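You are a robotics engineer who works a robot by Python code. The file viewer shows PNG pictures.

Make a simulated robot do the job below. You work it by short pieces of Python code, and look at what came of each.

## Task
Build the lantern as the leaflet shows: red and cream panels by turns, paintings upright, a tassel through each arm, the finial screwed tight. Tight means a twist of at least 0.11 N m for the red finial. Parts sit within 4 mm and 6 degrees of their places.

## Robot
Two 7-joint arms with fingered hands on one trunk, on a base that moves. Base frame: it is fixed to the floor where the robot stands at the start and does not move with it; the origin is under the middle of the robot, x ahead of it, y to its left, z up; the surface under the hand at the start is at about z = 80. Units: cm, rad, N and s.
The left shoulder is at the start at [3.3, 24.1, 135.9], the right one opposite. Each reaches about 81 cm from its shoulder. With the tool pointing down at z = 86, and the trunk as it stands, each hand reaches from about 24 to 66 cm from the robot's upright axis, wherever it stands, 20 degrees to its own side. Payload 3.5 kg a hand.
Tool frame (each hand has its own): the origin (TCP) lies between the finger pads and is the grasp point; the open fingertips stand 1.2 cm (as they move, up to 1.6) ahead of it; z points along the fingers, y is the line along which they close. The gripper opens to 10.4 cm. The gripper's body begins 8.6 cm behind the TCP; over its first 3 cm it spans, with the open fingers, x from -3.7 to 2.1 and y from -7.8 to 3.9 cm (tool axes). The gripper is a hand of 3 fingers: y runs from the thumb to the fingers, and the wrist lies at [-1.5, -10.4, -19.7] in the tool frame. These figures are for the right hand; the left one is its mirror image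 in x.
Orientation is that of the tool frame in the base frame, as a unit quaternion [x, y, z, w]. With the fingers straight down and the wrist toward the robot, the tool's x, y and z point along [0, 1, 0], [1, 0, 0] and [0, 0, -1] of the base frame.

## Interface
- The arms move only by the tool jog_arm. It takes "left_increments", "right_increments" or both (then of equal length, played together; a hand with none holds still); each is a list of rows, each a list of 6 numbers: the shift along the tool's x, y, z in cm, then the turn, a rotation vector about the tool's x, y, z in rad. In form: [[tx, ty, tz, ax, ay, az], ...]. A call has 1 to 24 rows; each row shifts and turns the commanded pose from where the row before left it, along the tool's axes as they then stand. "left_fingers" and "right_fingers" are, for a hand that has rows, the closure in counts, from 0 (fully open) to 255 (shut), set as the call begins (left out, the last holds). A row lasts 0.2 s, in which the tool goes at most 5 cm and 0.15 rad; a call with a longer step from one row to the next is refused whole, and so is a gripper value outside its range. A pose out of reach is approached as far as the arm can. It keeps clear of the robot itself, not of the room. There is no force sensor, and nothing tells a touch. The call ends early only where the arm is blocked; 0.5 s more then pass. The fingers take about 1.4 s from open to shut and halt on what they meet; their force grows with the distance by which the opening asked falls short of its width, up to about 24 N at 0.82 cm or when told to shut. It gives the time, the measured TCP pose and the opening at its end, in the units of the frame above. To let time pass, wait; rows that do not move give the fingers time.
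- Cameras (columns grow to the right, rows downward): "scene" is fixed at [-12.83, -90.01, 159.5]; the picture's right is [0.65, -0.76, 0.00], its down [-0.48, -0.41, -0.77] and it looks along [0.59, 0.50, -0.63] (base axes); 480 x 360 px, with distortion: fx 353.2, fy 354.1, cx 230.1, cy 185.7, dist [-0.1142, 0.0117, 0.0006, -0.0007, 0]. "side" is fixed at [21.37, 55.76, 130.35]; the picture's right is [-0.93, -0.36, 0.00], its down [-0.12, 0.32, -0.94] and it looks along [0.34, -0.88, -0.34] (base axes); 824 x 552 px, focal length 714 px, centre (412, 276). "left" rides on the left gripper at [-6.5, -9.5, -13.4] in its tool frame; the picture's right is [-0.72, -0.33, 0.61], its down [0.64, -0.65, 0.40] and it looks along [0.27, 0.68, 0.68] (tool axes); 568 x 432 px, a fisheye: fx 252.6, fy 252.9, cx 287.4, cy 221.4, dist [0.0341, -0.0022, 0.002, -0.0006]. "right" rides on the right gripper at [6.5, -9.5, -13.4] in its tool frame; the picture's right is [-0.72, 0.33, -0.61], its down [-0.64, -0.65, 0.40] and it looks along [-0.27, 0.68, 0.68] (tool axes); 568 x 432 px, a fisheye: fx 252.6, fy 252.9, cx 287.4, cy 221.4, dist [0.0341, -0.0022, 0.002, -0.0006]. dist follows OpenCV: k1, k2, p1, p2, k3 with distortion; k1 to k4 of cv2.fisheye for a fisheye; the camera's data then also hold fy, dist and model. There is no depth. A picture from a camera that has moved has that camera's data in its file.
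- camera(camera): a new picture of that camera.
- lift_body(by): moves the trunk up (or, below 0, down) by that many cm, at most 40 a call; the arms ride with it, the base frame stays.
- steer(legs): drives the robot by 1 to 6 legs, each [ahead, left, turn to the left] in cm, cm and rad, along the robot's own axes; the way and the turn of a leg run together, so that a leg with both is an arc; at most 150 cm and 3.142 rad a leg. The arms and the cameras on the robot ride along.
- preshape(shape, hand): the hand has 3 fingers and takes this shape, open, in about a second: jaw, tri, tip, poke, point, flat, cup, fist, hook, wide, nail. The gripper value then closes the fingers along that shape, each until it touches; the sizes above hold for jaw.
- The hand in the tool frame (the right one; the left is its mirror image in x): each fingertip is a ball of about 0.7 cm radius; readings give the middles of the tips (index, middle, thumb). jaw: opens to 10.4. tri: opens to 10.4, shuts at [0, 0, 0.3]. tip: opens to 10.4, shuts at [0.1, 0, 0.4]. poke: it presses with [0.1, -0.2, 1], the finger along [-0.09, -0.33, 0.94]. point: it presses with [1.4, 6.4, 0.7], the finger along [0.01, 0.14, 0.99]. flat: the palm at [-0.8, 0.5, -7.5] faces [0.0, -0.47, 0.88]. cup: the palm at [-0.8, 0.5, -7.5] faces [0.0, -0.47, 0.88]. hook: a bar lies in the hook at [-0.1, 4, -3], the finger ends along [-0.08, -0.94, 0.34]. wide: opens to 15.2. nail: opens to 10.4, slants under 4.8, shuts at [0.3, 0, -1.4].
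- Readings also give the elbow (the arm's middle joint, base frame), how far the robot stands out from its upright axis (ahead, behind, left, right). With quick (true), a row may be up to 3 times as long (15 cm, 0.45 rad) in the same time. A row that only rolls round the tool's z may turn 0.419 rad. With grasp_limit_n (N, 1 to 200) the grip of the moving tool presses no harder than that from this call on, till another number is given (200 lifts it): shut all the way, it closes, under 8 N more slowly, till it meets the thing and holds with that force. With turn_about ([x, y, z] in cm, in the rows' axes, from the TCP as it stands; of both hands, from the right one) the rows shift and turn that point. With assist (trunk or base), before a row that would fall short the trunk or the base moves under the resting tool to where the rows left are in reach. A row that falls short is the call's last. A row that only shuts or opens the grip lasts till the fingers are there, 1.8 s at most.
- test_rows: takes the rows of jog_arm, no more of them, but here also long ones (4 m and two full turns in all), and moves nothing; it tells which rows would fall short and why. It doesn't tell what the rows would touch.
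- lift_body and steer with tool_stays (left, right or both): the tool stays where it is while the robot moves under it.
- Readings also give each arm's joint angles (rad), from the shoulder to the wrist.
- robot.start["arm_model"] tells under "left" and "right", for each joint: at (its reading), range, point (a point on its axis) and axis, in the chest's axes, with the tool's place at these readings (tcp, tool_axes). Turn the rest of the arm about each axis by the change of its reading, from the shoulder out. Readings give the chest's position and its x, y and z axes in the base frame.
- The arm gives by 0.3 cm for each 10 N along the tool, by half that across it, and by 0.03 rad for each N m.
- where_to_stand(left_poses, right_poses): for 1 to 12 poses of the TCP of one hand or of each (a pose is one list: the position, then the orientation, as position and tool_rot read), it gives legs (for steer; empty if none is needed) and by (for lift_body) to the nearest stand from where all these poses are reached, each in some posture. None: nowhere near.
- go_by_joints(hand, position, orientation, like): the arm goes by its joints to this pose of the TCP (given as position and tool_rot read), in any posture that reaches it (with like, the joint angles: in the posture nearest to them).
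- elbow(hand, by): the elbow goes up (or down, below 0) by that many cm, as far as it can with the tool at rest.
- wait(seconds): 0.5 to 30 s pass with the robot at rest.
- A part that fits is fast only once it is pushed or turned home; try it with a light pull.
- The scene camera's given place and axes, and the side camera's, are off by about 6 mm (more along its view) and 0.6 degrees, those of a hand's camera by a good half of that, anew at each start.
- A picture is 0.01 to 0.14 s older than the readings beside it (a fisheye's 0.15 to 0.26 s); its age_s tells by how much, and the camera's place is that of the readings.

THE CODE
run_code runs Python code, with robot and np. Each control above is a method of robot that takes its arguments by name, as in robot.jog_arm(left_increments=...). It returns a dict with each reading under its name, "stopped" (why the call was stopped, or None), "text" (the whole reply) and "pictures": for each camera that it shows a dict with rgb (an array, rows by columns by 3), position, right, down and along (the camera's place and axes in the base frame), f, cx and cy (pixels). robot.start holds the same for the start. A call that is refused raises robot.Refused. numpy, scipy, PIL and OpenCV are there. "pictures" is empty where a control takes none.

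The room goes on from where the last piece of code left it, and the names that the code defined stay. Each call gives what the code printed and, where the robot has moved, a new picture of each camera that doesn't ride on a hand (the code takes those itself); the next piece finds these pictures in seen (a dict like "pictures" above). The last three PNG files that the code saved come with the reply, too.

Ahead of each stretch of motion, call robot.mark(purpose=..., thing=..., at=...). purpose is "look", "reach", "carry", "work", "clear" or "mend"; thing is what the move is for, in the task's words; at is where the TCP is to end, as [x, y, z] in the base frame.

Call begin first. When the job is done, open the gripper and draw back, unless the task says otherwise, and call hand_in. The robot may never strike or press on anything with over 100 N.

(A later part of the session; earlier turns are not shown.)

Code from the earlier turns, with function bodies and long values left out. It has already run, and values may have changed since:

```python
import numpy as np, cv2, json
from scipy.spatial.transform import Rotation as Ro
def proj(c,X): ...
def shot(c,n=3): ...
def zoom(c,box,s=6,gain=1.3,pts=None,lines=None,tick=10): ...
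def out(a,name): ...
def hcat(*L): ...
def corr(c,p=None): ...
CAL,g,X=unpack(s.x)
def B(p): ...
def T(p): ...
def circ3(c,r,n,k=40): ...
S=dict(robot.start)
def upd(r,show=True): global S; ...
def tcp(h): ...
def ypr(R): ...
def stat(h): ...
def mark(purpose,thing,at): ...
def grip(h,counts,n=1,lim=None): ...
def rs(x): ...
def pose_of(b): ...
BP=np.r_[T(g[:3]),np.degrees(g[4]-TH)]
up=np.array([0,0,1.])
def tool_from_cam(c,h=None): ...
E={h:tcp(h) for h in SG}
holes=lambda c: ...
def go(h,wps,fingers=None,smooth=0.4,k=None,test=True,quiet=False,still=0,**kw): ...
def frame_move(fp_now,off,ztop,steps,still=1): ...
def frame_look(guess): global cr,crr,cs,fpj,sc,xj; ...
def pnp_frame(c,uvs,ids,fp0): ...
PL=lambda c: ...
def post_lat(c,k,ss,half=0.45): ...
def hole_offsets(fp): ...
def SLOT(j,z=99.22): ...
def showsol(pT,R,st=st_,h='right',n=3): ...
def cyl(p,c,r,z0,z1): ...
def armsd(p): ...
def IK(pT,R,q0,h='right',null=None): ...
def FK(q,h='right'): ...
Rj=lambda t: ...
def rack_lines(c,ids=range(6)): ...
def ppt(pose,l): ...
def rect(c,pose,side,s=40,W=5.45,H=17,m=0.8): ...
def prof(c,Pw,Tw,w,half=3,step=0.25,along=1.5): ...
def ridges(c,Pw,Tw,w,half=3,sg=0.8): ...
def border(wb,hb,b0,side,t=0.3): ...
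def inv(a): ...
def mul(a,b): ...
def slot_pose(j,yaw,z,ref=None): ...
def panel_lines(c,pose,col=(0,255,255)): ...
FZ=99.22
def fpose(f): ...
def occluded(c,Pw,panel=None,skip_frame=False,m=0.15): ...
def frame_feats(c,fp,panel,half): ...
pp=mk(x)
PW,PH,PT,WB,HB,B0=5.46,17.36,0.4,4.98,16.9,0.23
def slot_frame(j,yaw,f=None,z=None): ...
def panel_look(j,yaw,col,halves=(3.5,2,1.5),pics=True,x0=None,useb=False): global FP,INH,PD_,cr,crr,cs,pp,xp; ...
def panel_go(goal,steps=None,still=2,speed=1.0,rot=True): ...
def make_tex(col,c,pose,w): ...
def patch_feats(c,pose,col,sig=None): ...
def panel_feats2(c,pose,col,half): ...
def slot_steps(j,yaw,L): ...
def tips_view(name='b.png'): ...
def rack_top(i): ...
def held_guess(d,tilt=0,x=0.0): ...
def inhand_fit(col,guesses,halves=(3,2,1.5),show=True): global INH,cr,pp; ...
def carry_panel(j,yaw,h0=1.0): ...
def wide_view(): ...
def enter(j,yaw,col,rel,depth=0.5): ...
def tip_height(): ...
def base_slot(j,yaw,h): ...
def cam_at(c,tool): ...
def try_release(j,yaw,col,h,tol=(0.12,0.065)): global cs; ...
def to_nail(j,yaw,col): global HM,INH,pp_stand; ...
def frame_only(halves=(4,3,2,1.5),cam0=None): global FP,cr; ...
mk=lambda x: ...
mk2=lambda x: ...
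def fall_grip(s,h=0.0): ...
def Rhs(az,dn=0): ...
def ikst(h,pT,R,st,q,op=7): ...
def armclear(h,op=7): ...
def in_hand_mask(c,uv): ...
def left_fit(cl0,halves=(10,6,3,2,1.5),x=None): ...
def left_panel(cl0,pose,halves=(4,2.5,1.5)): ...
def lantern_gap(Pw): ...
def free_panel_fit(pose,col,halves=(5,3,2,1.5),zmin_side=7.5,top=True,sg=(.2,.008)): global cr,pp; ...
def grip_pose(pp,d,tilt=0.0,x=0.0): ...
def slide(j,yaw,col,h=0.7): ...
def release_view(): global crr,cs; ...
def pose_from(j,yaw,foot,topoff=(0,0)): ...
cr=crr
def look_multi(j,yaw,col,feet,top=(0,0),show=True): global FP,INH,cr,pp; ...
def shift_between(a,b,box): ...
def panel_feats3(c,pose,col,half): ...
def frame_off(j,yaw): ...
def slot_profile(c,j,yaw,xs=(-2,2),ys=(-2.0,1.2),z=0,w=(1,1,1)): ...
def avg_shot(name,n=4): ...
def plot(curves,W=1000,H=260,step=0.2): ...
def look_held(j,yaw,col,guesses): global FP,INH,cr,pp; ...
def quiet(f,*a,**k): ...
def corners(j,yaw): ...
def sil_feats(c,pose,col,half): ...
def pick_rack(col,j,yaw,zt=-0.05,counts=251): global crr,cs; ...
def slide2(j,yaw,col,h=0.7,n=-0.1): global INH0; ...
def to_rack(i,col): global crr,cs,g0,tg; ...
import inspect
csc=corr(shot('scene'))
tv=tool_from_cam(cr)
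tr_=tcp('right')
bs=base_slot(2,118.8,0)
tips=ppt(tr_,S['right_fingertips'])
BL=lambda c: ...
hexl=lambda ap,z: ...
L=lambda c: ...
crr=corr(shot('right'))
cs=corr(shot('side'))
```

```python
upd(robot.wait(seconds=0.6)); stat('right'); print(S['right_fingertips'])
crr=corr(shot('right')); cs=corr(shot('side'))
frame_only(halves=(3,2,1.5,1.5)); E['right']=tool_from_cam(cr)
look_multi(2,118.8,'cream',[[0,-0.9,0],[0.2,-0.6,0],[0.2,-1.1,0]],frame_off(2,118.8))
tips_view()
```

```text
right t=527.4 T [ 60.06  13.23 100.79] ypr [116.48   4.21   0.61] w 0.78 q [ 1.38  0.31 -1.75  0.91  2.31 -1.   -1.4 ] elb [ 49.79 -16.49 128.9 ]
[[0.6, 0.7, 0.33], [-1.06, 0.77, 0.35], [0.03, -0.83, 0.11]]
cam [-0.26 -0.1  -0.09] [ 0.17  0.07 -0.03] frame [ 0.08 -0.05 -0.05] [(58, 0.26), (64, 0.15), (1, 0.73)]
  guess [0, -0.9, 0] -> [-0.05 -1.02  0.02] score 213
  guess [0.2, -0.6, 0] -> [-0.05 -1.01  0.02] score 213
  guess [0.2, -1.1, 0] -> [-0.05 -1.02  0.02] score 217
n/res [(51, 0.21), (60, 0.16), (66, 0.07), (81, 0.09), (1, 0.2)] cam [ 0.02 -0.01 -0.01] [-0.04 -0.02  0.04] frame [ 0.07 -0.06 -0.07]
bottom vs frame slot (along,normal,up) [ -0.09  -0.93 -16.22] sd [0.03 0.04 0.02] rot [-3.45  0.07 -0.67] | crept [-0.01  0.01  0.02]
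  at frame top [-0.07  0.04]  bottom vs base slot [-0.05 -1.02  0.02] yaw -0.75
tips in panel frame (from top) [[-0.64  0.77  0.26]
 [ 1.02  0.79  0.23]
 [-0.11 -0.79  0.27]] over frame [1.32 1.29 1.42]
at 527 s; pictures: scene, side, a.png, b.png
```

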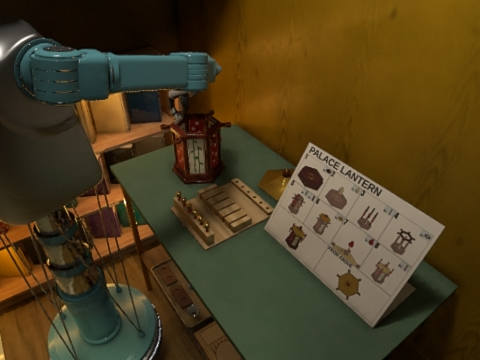

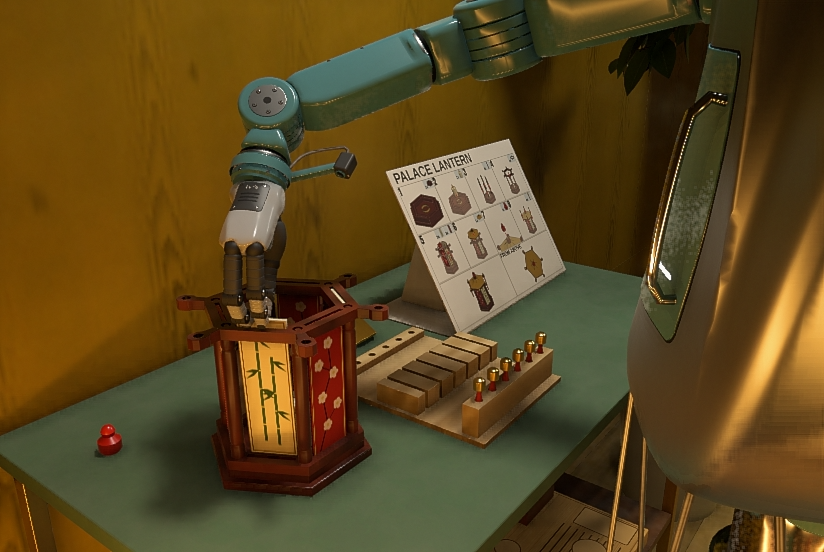

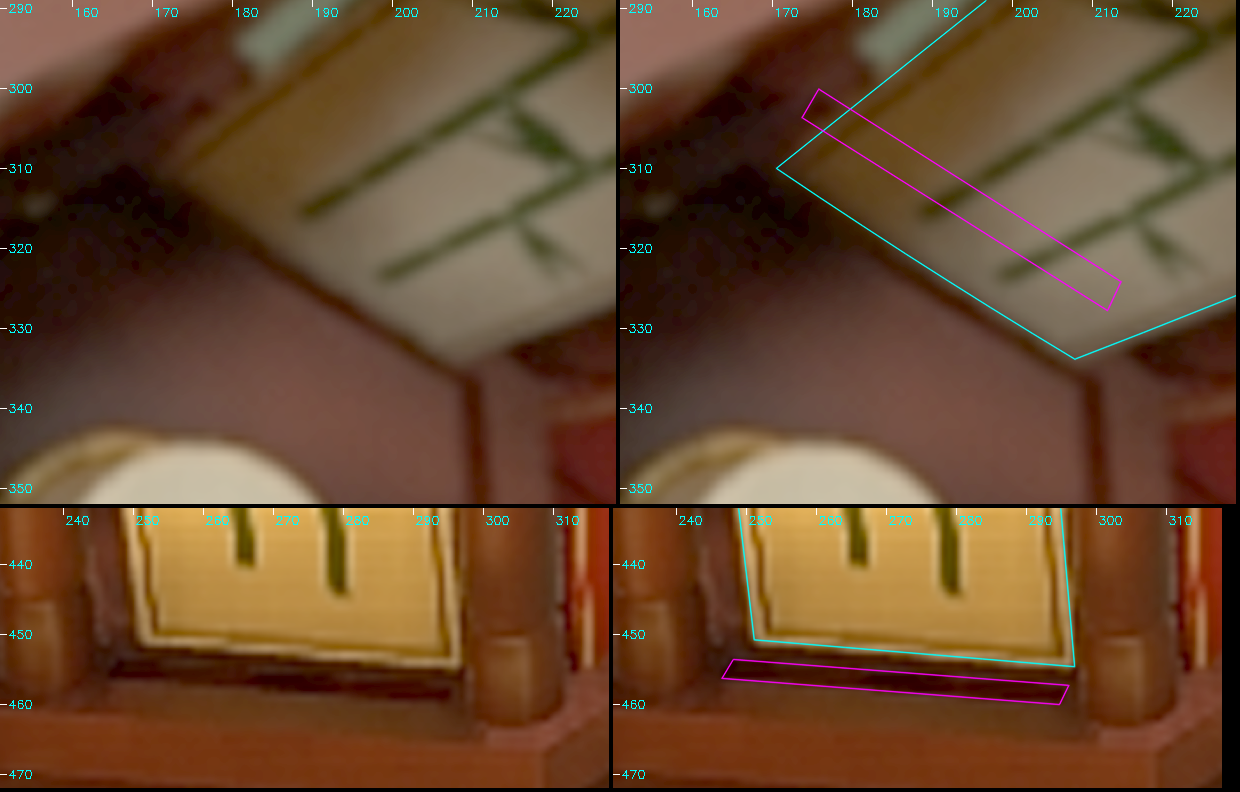

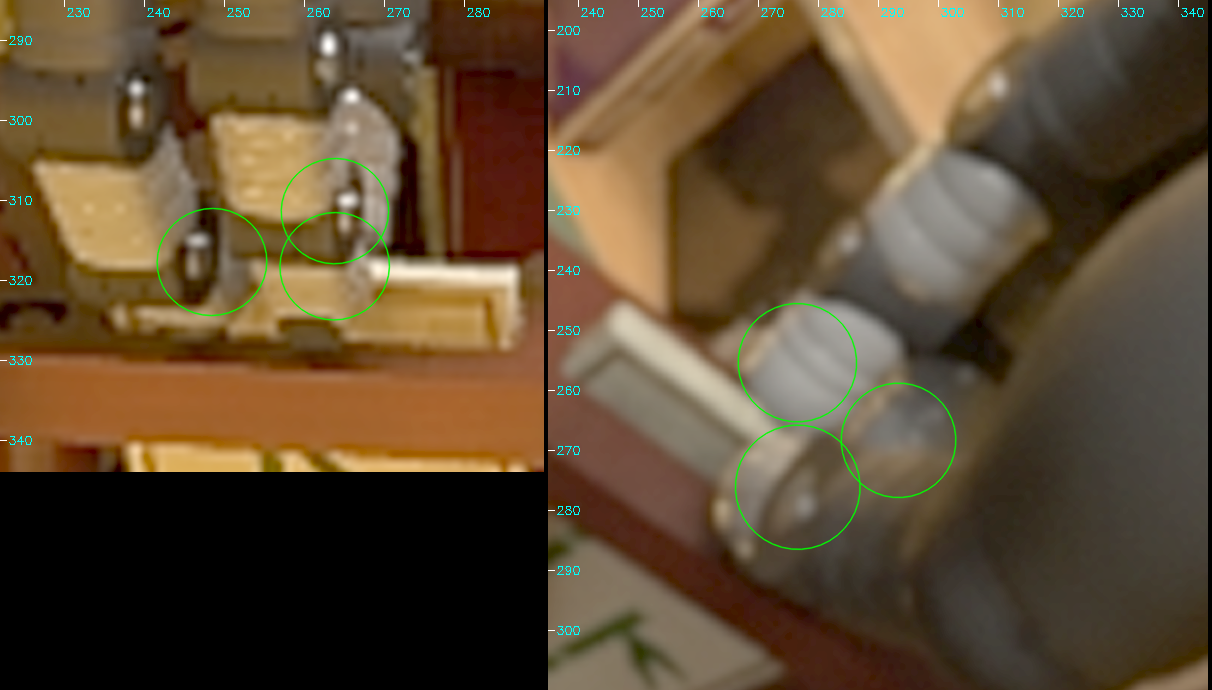

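```python
grip('right',248,n=3); stat('right')
crr=corr(shot('right')); cs=corr(shot('side'))
frame_only(halves=(3,2,1.5,1.5)); E['right']=tool_from_cam(cr)
look_multi(2,118.8,'cream',[[0,-0.9,0],[0,-0.4,0],[0,0,0],[0,0,-0.8],[0,0.5,0]],frame_off(2,118.8))
tips_view()
```

```text
right t=528.1 width 0.68 [[0.46, 0.68, 0.28], [-1.09, 0.67, 0.29], [0.04, -0.69, 0.08]]
right t=528.1 T [ 60.09  13.3  100.78] ypr [116.48   4.21   0.61] w 0.68 q [ 1.38  0.31 -1.75  0.91  2.31 -1.   -1.41] elb [ 49.36 -16.36 128.63]
cam [-0.16 -0.01 -0.01] [-0.11  0.06 -0.1 ] frame [ 0.07 -0.12 -0.26] [(57, 0.18), (62, 0.16), (1, 0.7)]
  guess [0, -0.9, 0] -> [-0.04 -1.05  0.01] score 226
  guess [0, -0.4, 0] -> [-0.04 -1.05  0.01] score 231
  guess [0, 0, 0] -> [-0.04 -1.05  0.01] score 227
  guess [0, 0, -0.8] -> [-0.04 -1.05  0.01] score 228
  guess [0, 0.5, 0] -> [-0.21  0.36  0.12] score 125
n/res [(50, 0.18), (60, 0.15), (66, 0.06), (82, 0.09), (0, 0)] cam [ 0.01 -0.   -0.  ] [ 0.01 -0.03 -0.03] frame [ 0.06 -0.12 -0.29]
bottom vs frame slot (along,normal,up) [ -0.07  -0.92 -16.23] sd [0.03 0.04 0.02] rot [-3.37  0.   -0.69] | crept [-0.  0.  0.]
  at frame top [-0.06  0.04]  bottom vs base slot [-0.04 -1.05  0.01] yaw -0.98
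tips in panel frame (from top) [[-0.48  0.77  0.21]
 [ 1.07  0.73  0.18]
 [-0.09 -0.62  0.23]] over frame [1.27 1.25 1.37]
at 528 s; pictures: scene, side, a.png, b.png
```

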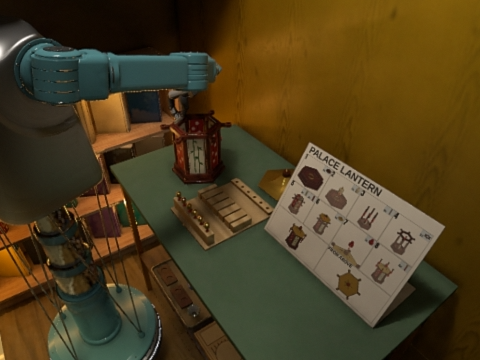

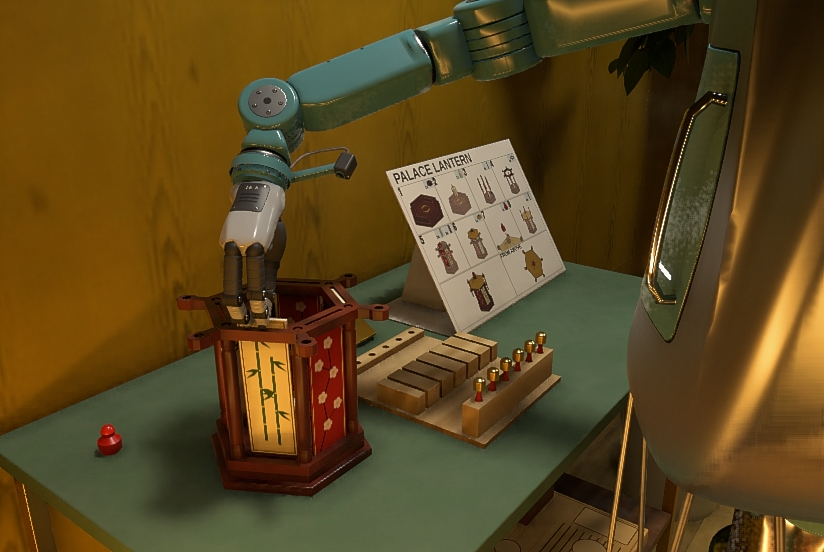

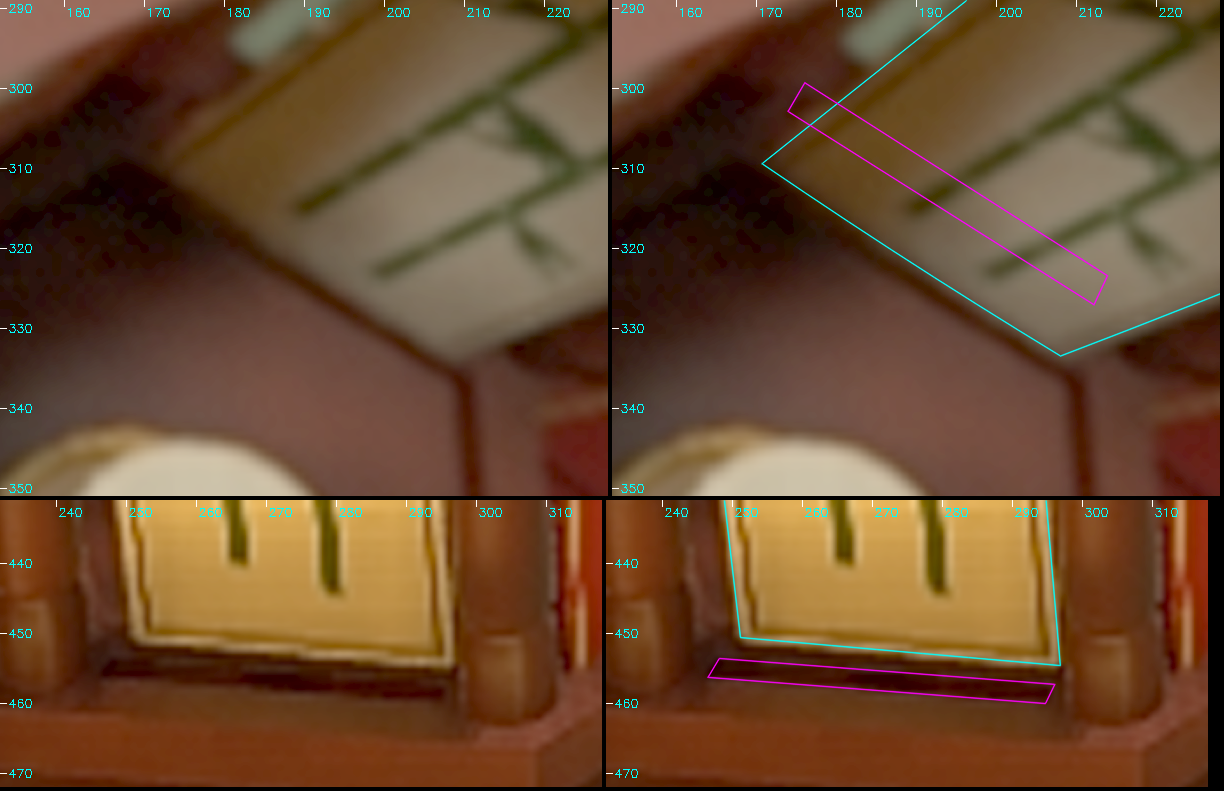

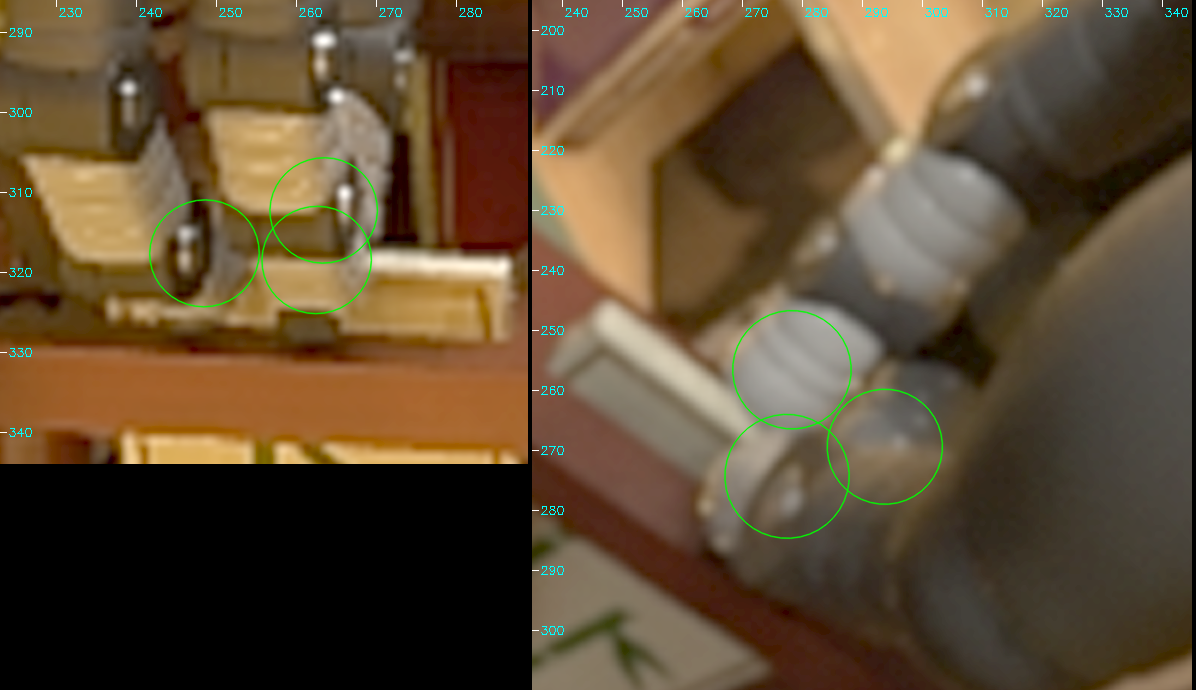

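```python
def pivot_hand(deg,dz=0,dn=0,da=0,j=2,yaw=118.8,still=1):
    tv=tool_from_cam(cr); bs=base_slot(j,yaw,0); piv=ppt(pp,np.array([0,0,PH-0.2]))[0]
    ax=np.cross(-up,bs[1][:,1])   # turns 'down' toward +normal
    Rr=Ro.from_rotvec(ax*np.radians(deg)).as_matrix()
    tg=(piv+Rr@(tv[0]-piv)+up*dz+bs[1][:,1]*dn+bs[1][:,0]*da,Rr@tv[1]); print('to',T(tg[0]),ypr(tg[1]))
    E['right']=tv
    return go('right',[(T(tg[0]),tg[1],0.3,0.018)],smooth=0.2,still=still,k=0)
def check(gs=None):
    global crr,cs
    crr=corr(shot('right')); cs=corr(shot('side'))
    frame_only(halves=(3,2,1.5,1.5)); E['right']=tool_from_cam(cr)
    look_multi(2,118.8,'cream',gs or [[0,-0.9,0],[0,-0.4,0],[0,0,0],[0,0,-0.8],[0,0.5,0]],frame_off(2,118.8))
    tips_view(); print(S['right_fingertips'],S['right_gripper_width'],ypr(tool_from_cam(cr)[1]))
pivot_hand(3.0,dz=0.08,dn=0.05)
check()
```

```text
to [ 60.04  13.25 100.8 ] [116.4    7.11   0.62]
right t=529.6 aim [ 60.04  13.25 100.8 ] read-aim [ 0.06  0.09 -0.  ] [-0.3   0.43 -0.  ] w 0.6 q [ 1.35  0.31 -1.71  0.88  2.34 -1.03 -1.46] elb [ 49.62 -16.47 128.09]
cam [-0.25  0.07 -0.03] [ 0.08  0.31 -0.03] frame [ 0.04 -0.14 -0.6 ] [(56, 0.23), (63, 0.15), (0, 0)]
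  guess [0, -0.9, 0] -> [-0.05 -1.01  0.01] score 224
  guess [0, -0.4, 0] -> [-0.05 -1.01  0.01] score 215
  guess [0, 0, 0] -> [-0.28 -0.4   0.04] score 180
  guess [0, 0, -0.8] -> [-0.05 -1.01  0.01] score 217
  guess [0, 0.5, 0] -> [-0.25  0.38  0.12] score 120
n/res [(48, 0.22), (60, 0.16), (68, 0.07), (82, 0.1), (0, 0)] cam [0.   0.   0.01] [ 0.   -0.02 -0.03] frame [ 0.04 -0.15 -0.67]
bottom vs frame slot (along,normal,up) [ -0.08  -0.86 -16.22] sd [0.03 0.04 0.02] rot [-3.23  0.06 -0.65] | crept [ 0. -0. -0.]
  at frame top [-0.06  0.05]  bottom vs base slot [-0.05 -1.01  0.01] yaw -1.32
tips in panel frame (from top) [[-0.55  0.82  0.24]
 [ 1.07  0.77  0.24]
 [-0.09 -0.57  0.09]] over frame [1.31 1.31 1.23]
[[0.53, 0.69, 0.32], [-1.09, 0.67, 0.29], [0.04, -0.7, 0.21]] 0.6 [116.29   7.28   0.96]
at 530 s; pictures: scene, side, a.png, b.png
```

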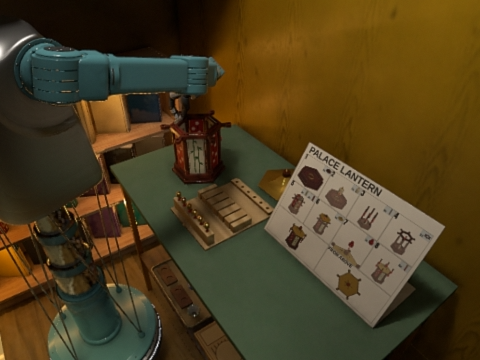

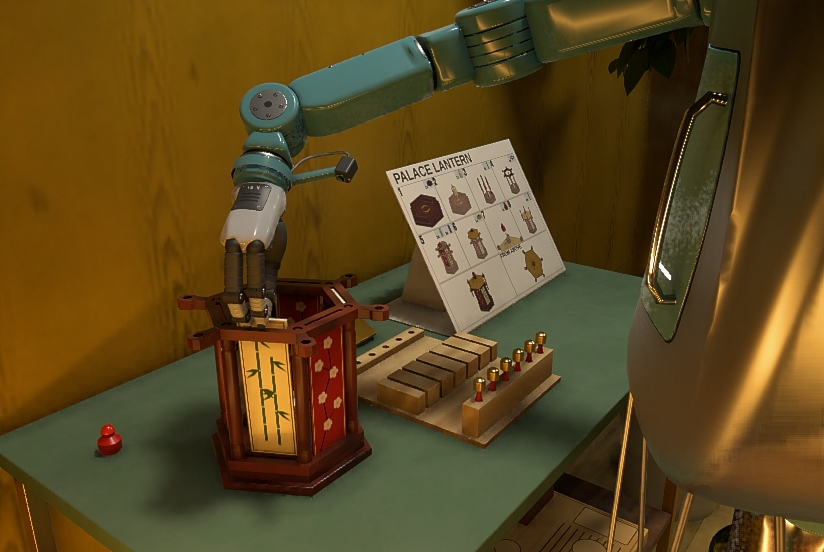

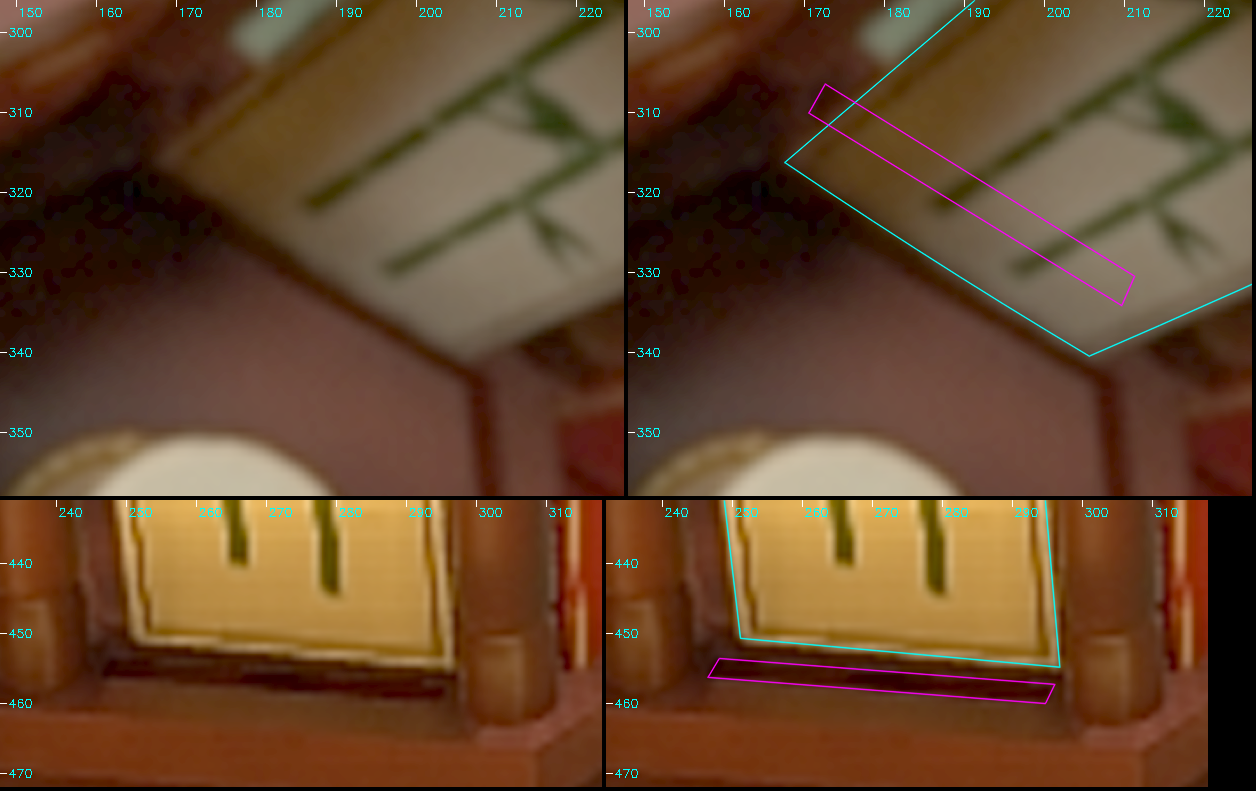

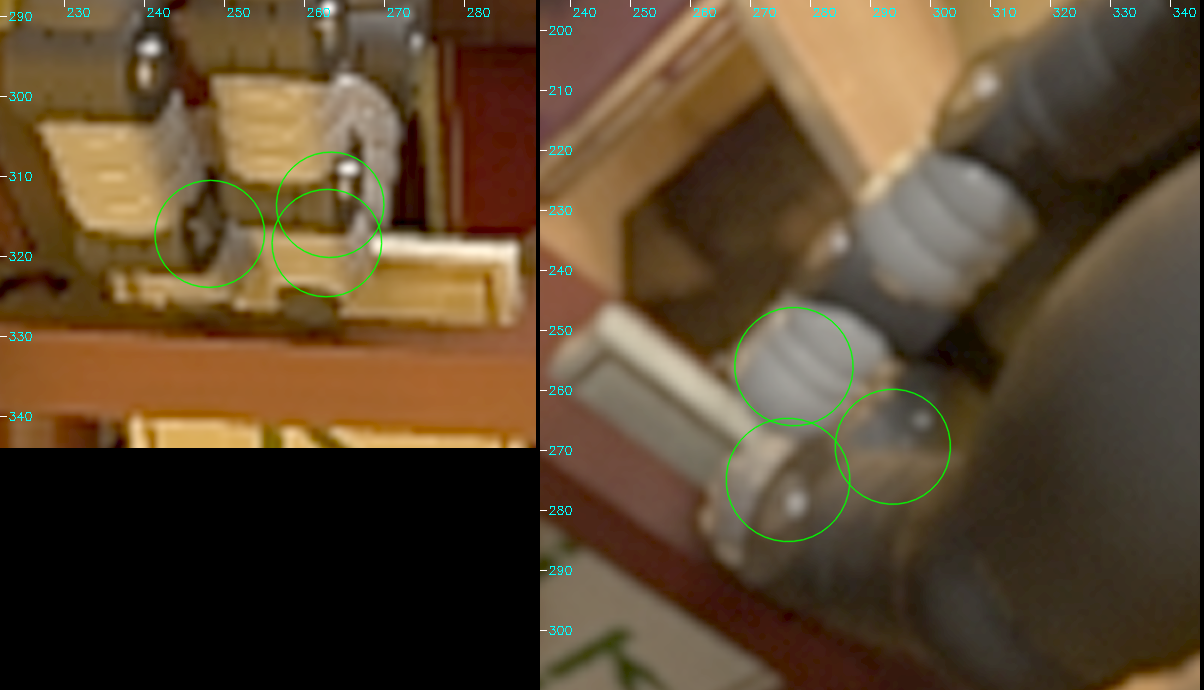

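```python
pivot_hand(-1.2,dz=0.25,dn=0.05,still=2)
check([[0,-0.9,0],[0,-0.4,0],[0,0,0.2],[0,0,-0.8],[0,0.5,0.2]])
```

```text
to [ 60.03  13.31 100.99] [116.3    6.08   0.9 ]
right t=531.1 aim [ 60.03  13.31 100.99] read-aim [0.   0.21 0.06] [-0.19  0.16  0.05] w 0.4 q [ 1.37  0.31 -1.72  0.89  2.32 -1.02 -1.43] elb [ 49.43 -16.43 128.37]
cam [-0.23  0.06 -0.01] [ 0.13  0.48 -0.12] frame [ 0.   -0.02 -0.61] [(54, 0.19), (63, 0.13), (1, 1.34)]
  guess [0, -0.9, 0] -> [ 0.11 -0.14  0.04] score 215
  guess [0, -0.4, 0] -> [ 0.11 -0.15  0.03] score 220
  guess [0, 0, 0.2] -> [ 0.11 -0.14  0.03] score 215
  guess [0, 0, -0.8] -> [ 0.13 -0.21 -1.1 ] score 165
  guess [0, 0.5, 0.2] -> [ 0.11 -0.14  0.04] score 215
n/res [(49, 0.17), (60, 0.13), (65, 0.12), (82, 0.1), (0, 0)] cam [ 0.04  0.01 -0.01] [ 0.02 -0.09 -0.  ] frame [-0.01 -0.02 -0.62]
bottom vs frame slot (along,normal,up) [  0.05  -0.13 -16.2 ] sd [0.03 0.04 0.02] rot [-0.51 -0.45 -1.54] | crept [-0.01  0.02  0.02]
  at frame top [-0.08  0.02]  bottom vs base slot [ 0.11 -0.15  0.03] yaw -2.16
tips in panel frame (from top) [[-0.54  0.85  0.44]
 [ 0.99  0.89  0.27]
 [-0.15 -0.8   0.3 ]] over frame [1.58 1.42 1.46]
[[0.51, 0.72, 0.27], [-1.03, 0.74, 0.41], [0.11, -0.94, 0.2]] 0.4 [116.49   6.38   0.96]
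at 531 s; pictures: scene, side, a.png, b.png
```

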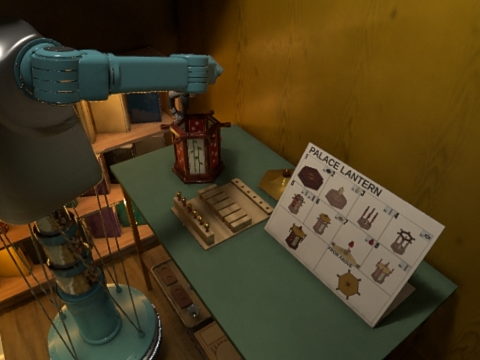

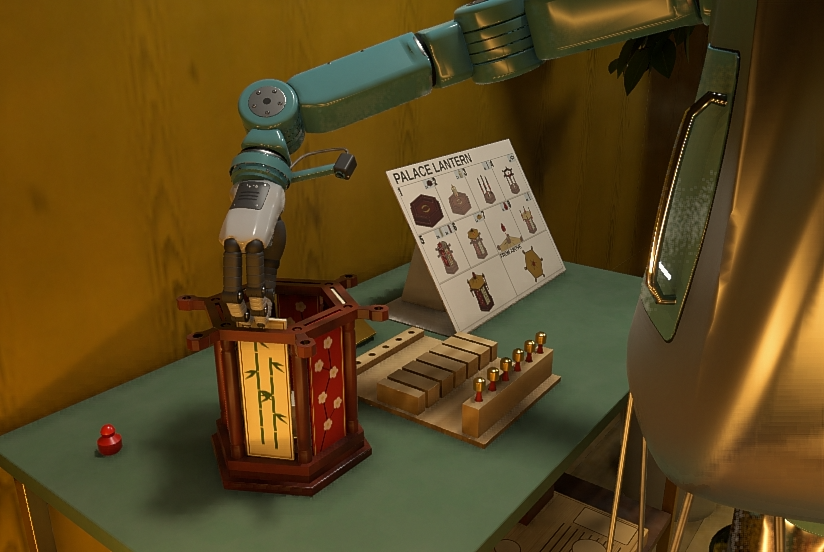

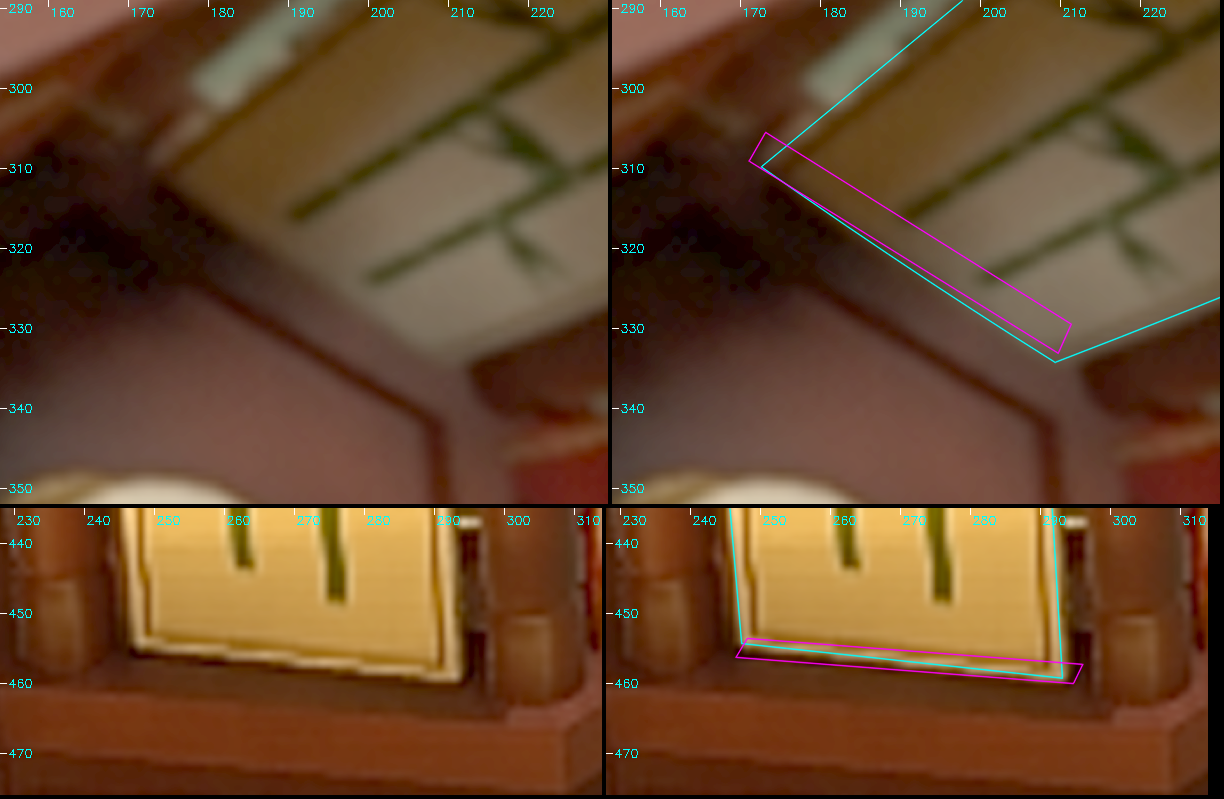

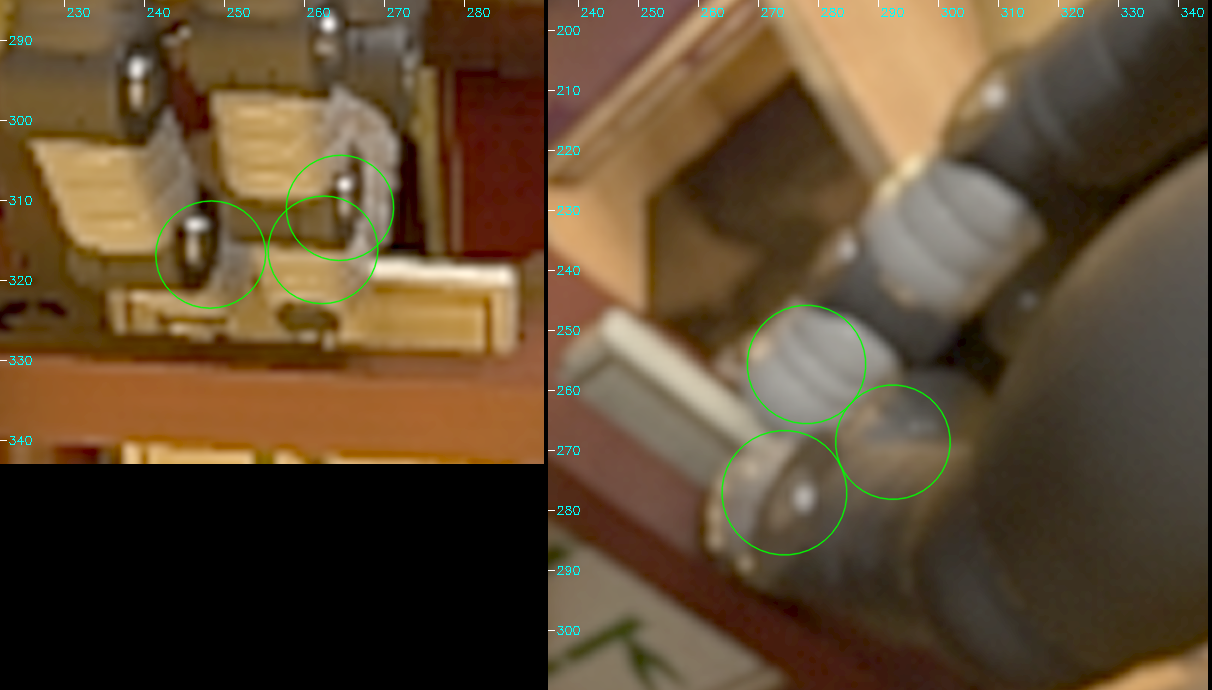

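```python
def twist_hand(dyaw=0,dpitch=0,dfoot_along=0,dz=0,dn=0,da=0,j=2,yaw=118.8,still=2):
    tv=tool_from_cam(cr); bs=base_slot(j,yaw,0); piv=ppt(pp,np.array([0,0,PH-0.2]))[0]
    w=np.cross(-up,bs[1][:,1])*np.radians(dpitch)+up*np.radians(dyaw)+np.cross(-up,bs[1][:,0])*dfoot_along/17
    Rr=Ro.from_rotvec(w).as_matrix()
    tg=(piv+Rr@(tv[0]-piv)+up*dz+bs[1][:,1]*dn+bs[1][:,0]*da,Rr@tv[1]); print('to',T(tg[0]),ypr(tg[1]))
    E['right']=tv
    return go('right',[(T(tg[0]),tg[1],0.3,0.018)],smooth=0.2,still=still,k=0)
twist_hand(dyaw=2.1,dpitch=0.5,dfoot_along=-0.1,dz=-0.03)
check([[0,-0.3,0],[0,0,0.1],[0,0,-0.5],[0,0,-1.1],[0,0.4,0.1]])
```

```text
to [ 60.02  13.3  100.95] [118.55   6.87   1.31]
right t=532.4 aim [ 60.02  13.3  100.95] read-aim [0.25 0.1  0.17] [-0.29 -0.27 -0.51] w 0.4 q [ 1.36  0.29 -1.71  0.84  2.33 -1.07 -1.48] elb [ 49.19 -15.75 128.13]
cam [-0.14  0.02 -0.06] [0.42 0.55 0.08] frame [ 0.05 -0.04 -0.26] [(57, 0.19), (61, 0.13), (8, 0.77)]
  guess [0, -0.3, 0] -> [ 0.24 -0.01  0.05] score 205
  guess [0, 0, 0.1] -> [ 0.24 -0.    0.05] score 206
  guess [0, 0, -0.5] -> [ 0.24 -0.01  0.05] score 211
  guess [0, 0, -1.1] -> [ 0.21  0.09 -0.92] score 161
  guess [0, 0.4, 0.1] -> [ 0.24 -0.01  0.05] score 209
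n/res [(53, 0.21), (59, 0.14), (56, 0.08), (82, 0.1), (1, 0.11)] cam [ 0.01 -0.09  0.07] [-0.28 -0.05  0.01] frame [ 0.05 -0.05 -0.27]
bottom vs frame slot (along,normal,up) [  0.19   0.03 -16.19] sd [0.03 0.05 0.03] rot [-0.   -0.89 -1.7 ] | crept [ 0.    0.01 -0.02]
  at frame top [-0.06  0.04]  bottom vs base slot [ 0.25 -0.04  0.04] yaw -1.97
tips in panel frame (from top) [[-0.53  0.88  0.37]
 [ 1.    0.95  0.19]
 [-0.1  -0.77  0.24]] over frame [1.53 1.37 1.4 ]
[[0.51, 0.72, 0.27], [-1.03, 0.74, 0.41], [0.11, -0.94, 0.2]] 0.4 [118.03   6.55   1.02]
at 532 s; pictures: scene, side, a.png, b.png
```

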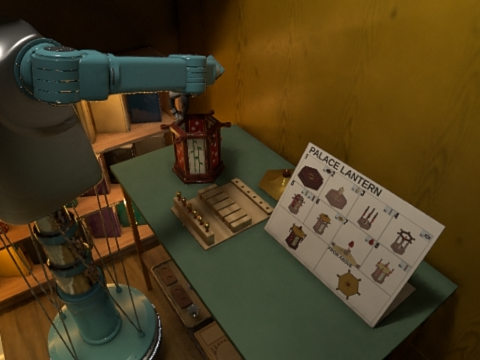

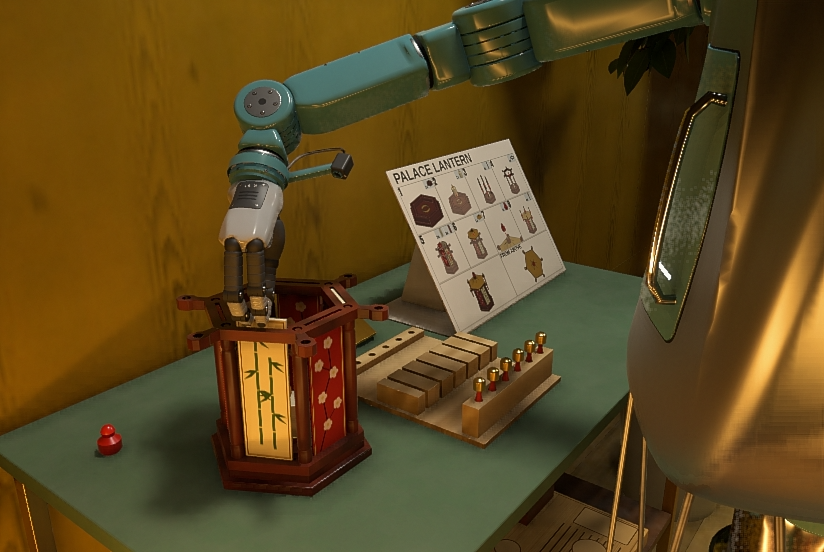

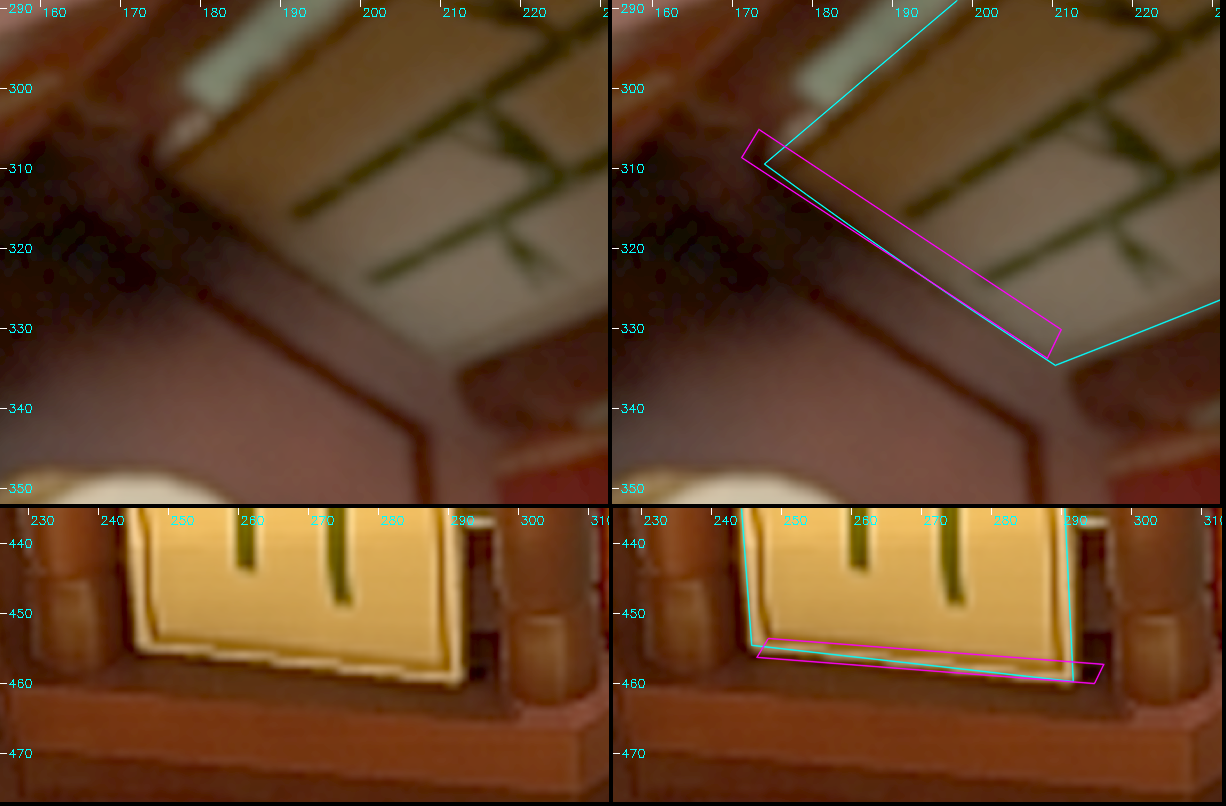

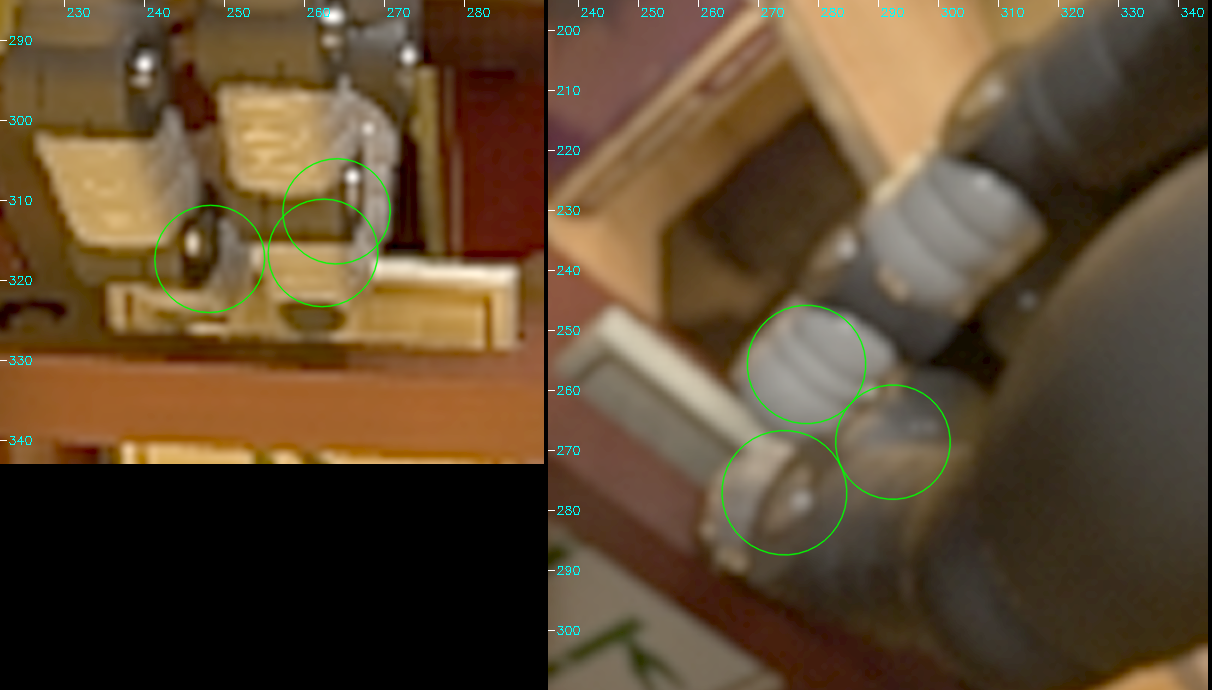

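```python
twist_hand(dyaw=0.8,dpitch=0.0,dfoot_along=-0.3,dz=0.13,da=0.03)
check([[0,-0.3,0],[0,0,0.1],[0,0,-0.5],[0,0,-1.1],[0,0.4,0.1]])
```

```text
to [ 60.09  13.33 101.06] [118.71   6.54   2.04]
right t=533.5 aim [ 60.09  13.33 101.06] read-aim [0.03 0.1  0.08] [-0.2   0.09  0.36] w 0.4 q [ 1.35  0.26 -1.7   0.78  2.34 -1.12 -1.5 ] elb [ 49.48 -15.1  128.11]
cam [-0.04 -0.05 -0.22] [0.22 0.17 0.07] frame [ 0.06 -0.05 -0.19] [(60, 0.26), (62, 0.15), (1, 0.09)]
  guess [0, -0.3, 0] -> [ 0.37 -0.25  0.12] score 206
  guess [0, 0, 0.1] -> [ 0.36 -0.25  0.12] score 217
  guess [0, 0, -0.5] -> [ 0.36 -0.24  0.12] score 217
  guess [0, 0, -1.1] -> [ 0.37 -0.22 -1.1 ] score 164
  guess [0, 0.4, 0.1] -> [ 0.36 -0.25  0.12] score 212
n/res [(56, 0.27), (57, 0.14), (60, 0.11), (81, 0.08), (1, 0.18)] cam [ 0.02 -0.02  0.  ] [-0.04 -0.06 -0.03] frame [ 0.06 -0.05 -0.19]
bottom vs frame slot (along,normal,up) [  0.32  -0.19 -16.12] sd [0.03 0.05 0.02] rot [-0.69 -1.32 -1.46] | crept [-0.01  0.01  0.01]
  at frame top [-0.05  0.01]  bottom vs base slot [ 0.37 -0.26  0.11] yaw -1.65
tips in panel frame (from top) [[-0.54  0.84  0.5 ]
 [ 1.06  0.83  0.36]
 [-0.09 -0.8   0.33]] over frame [1.71 1.6  1.57]
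[[0.51, 0.72, 0.27], [-1.1, 0.64, 0.31], [0.11, -0.94, 0.2]] 0.4 [119.2    6.7    2.14]
at 534 s; pictures: scene, side, a.png, b.png
```

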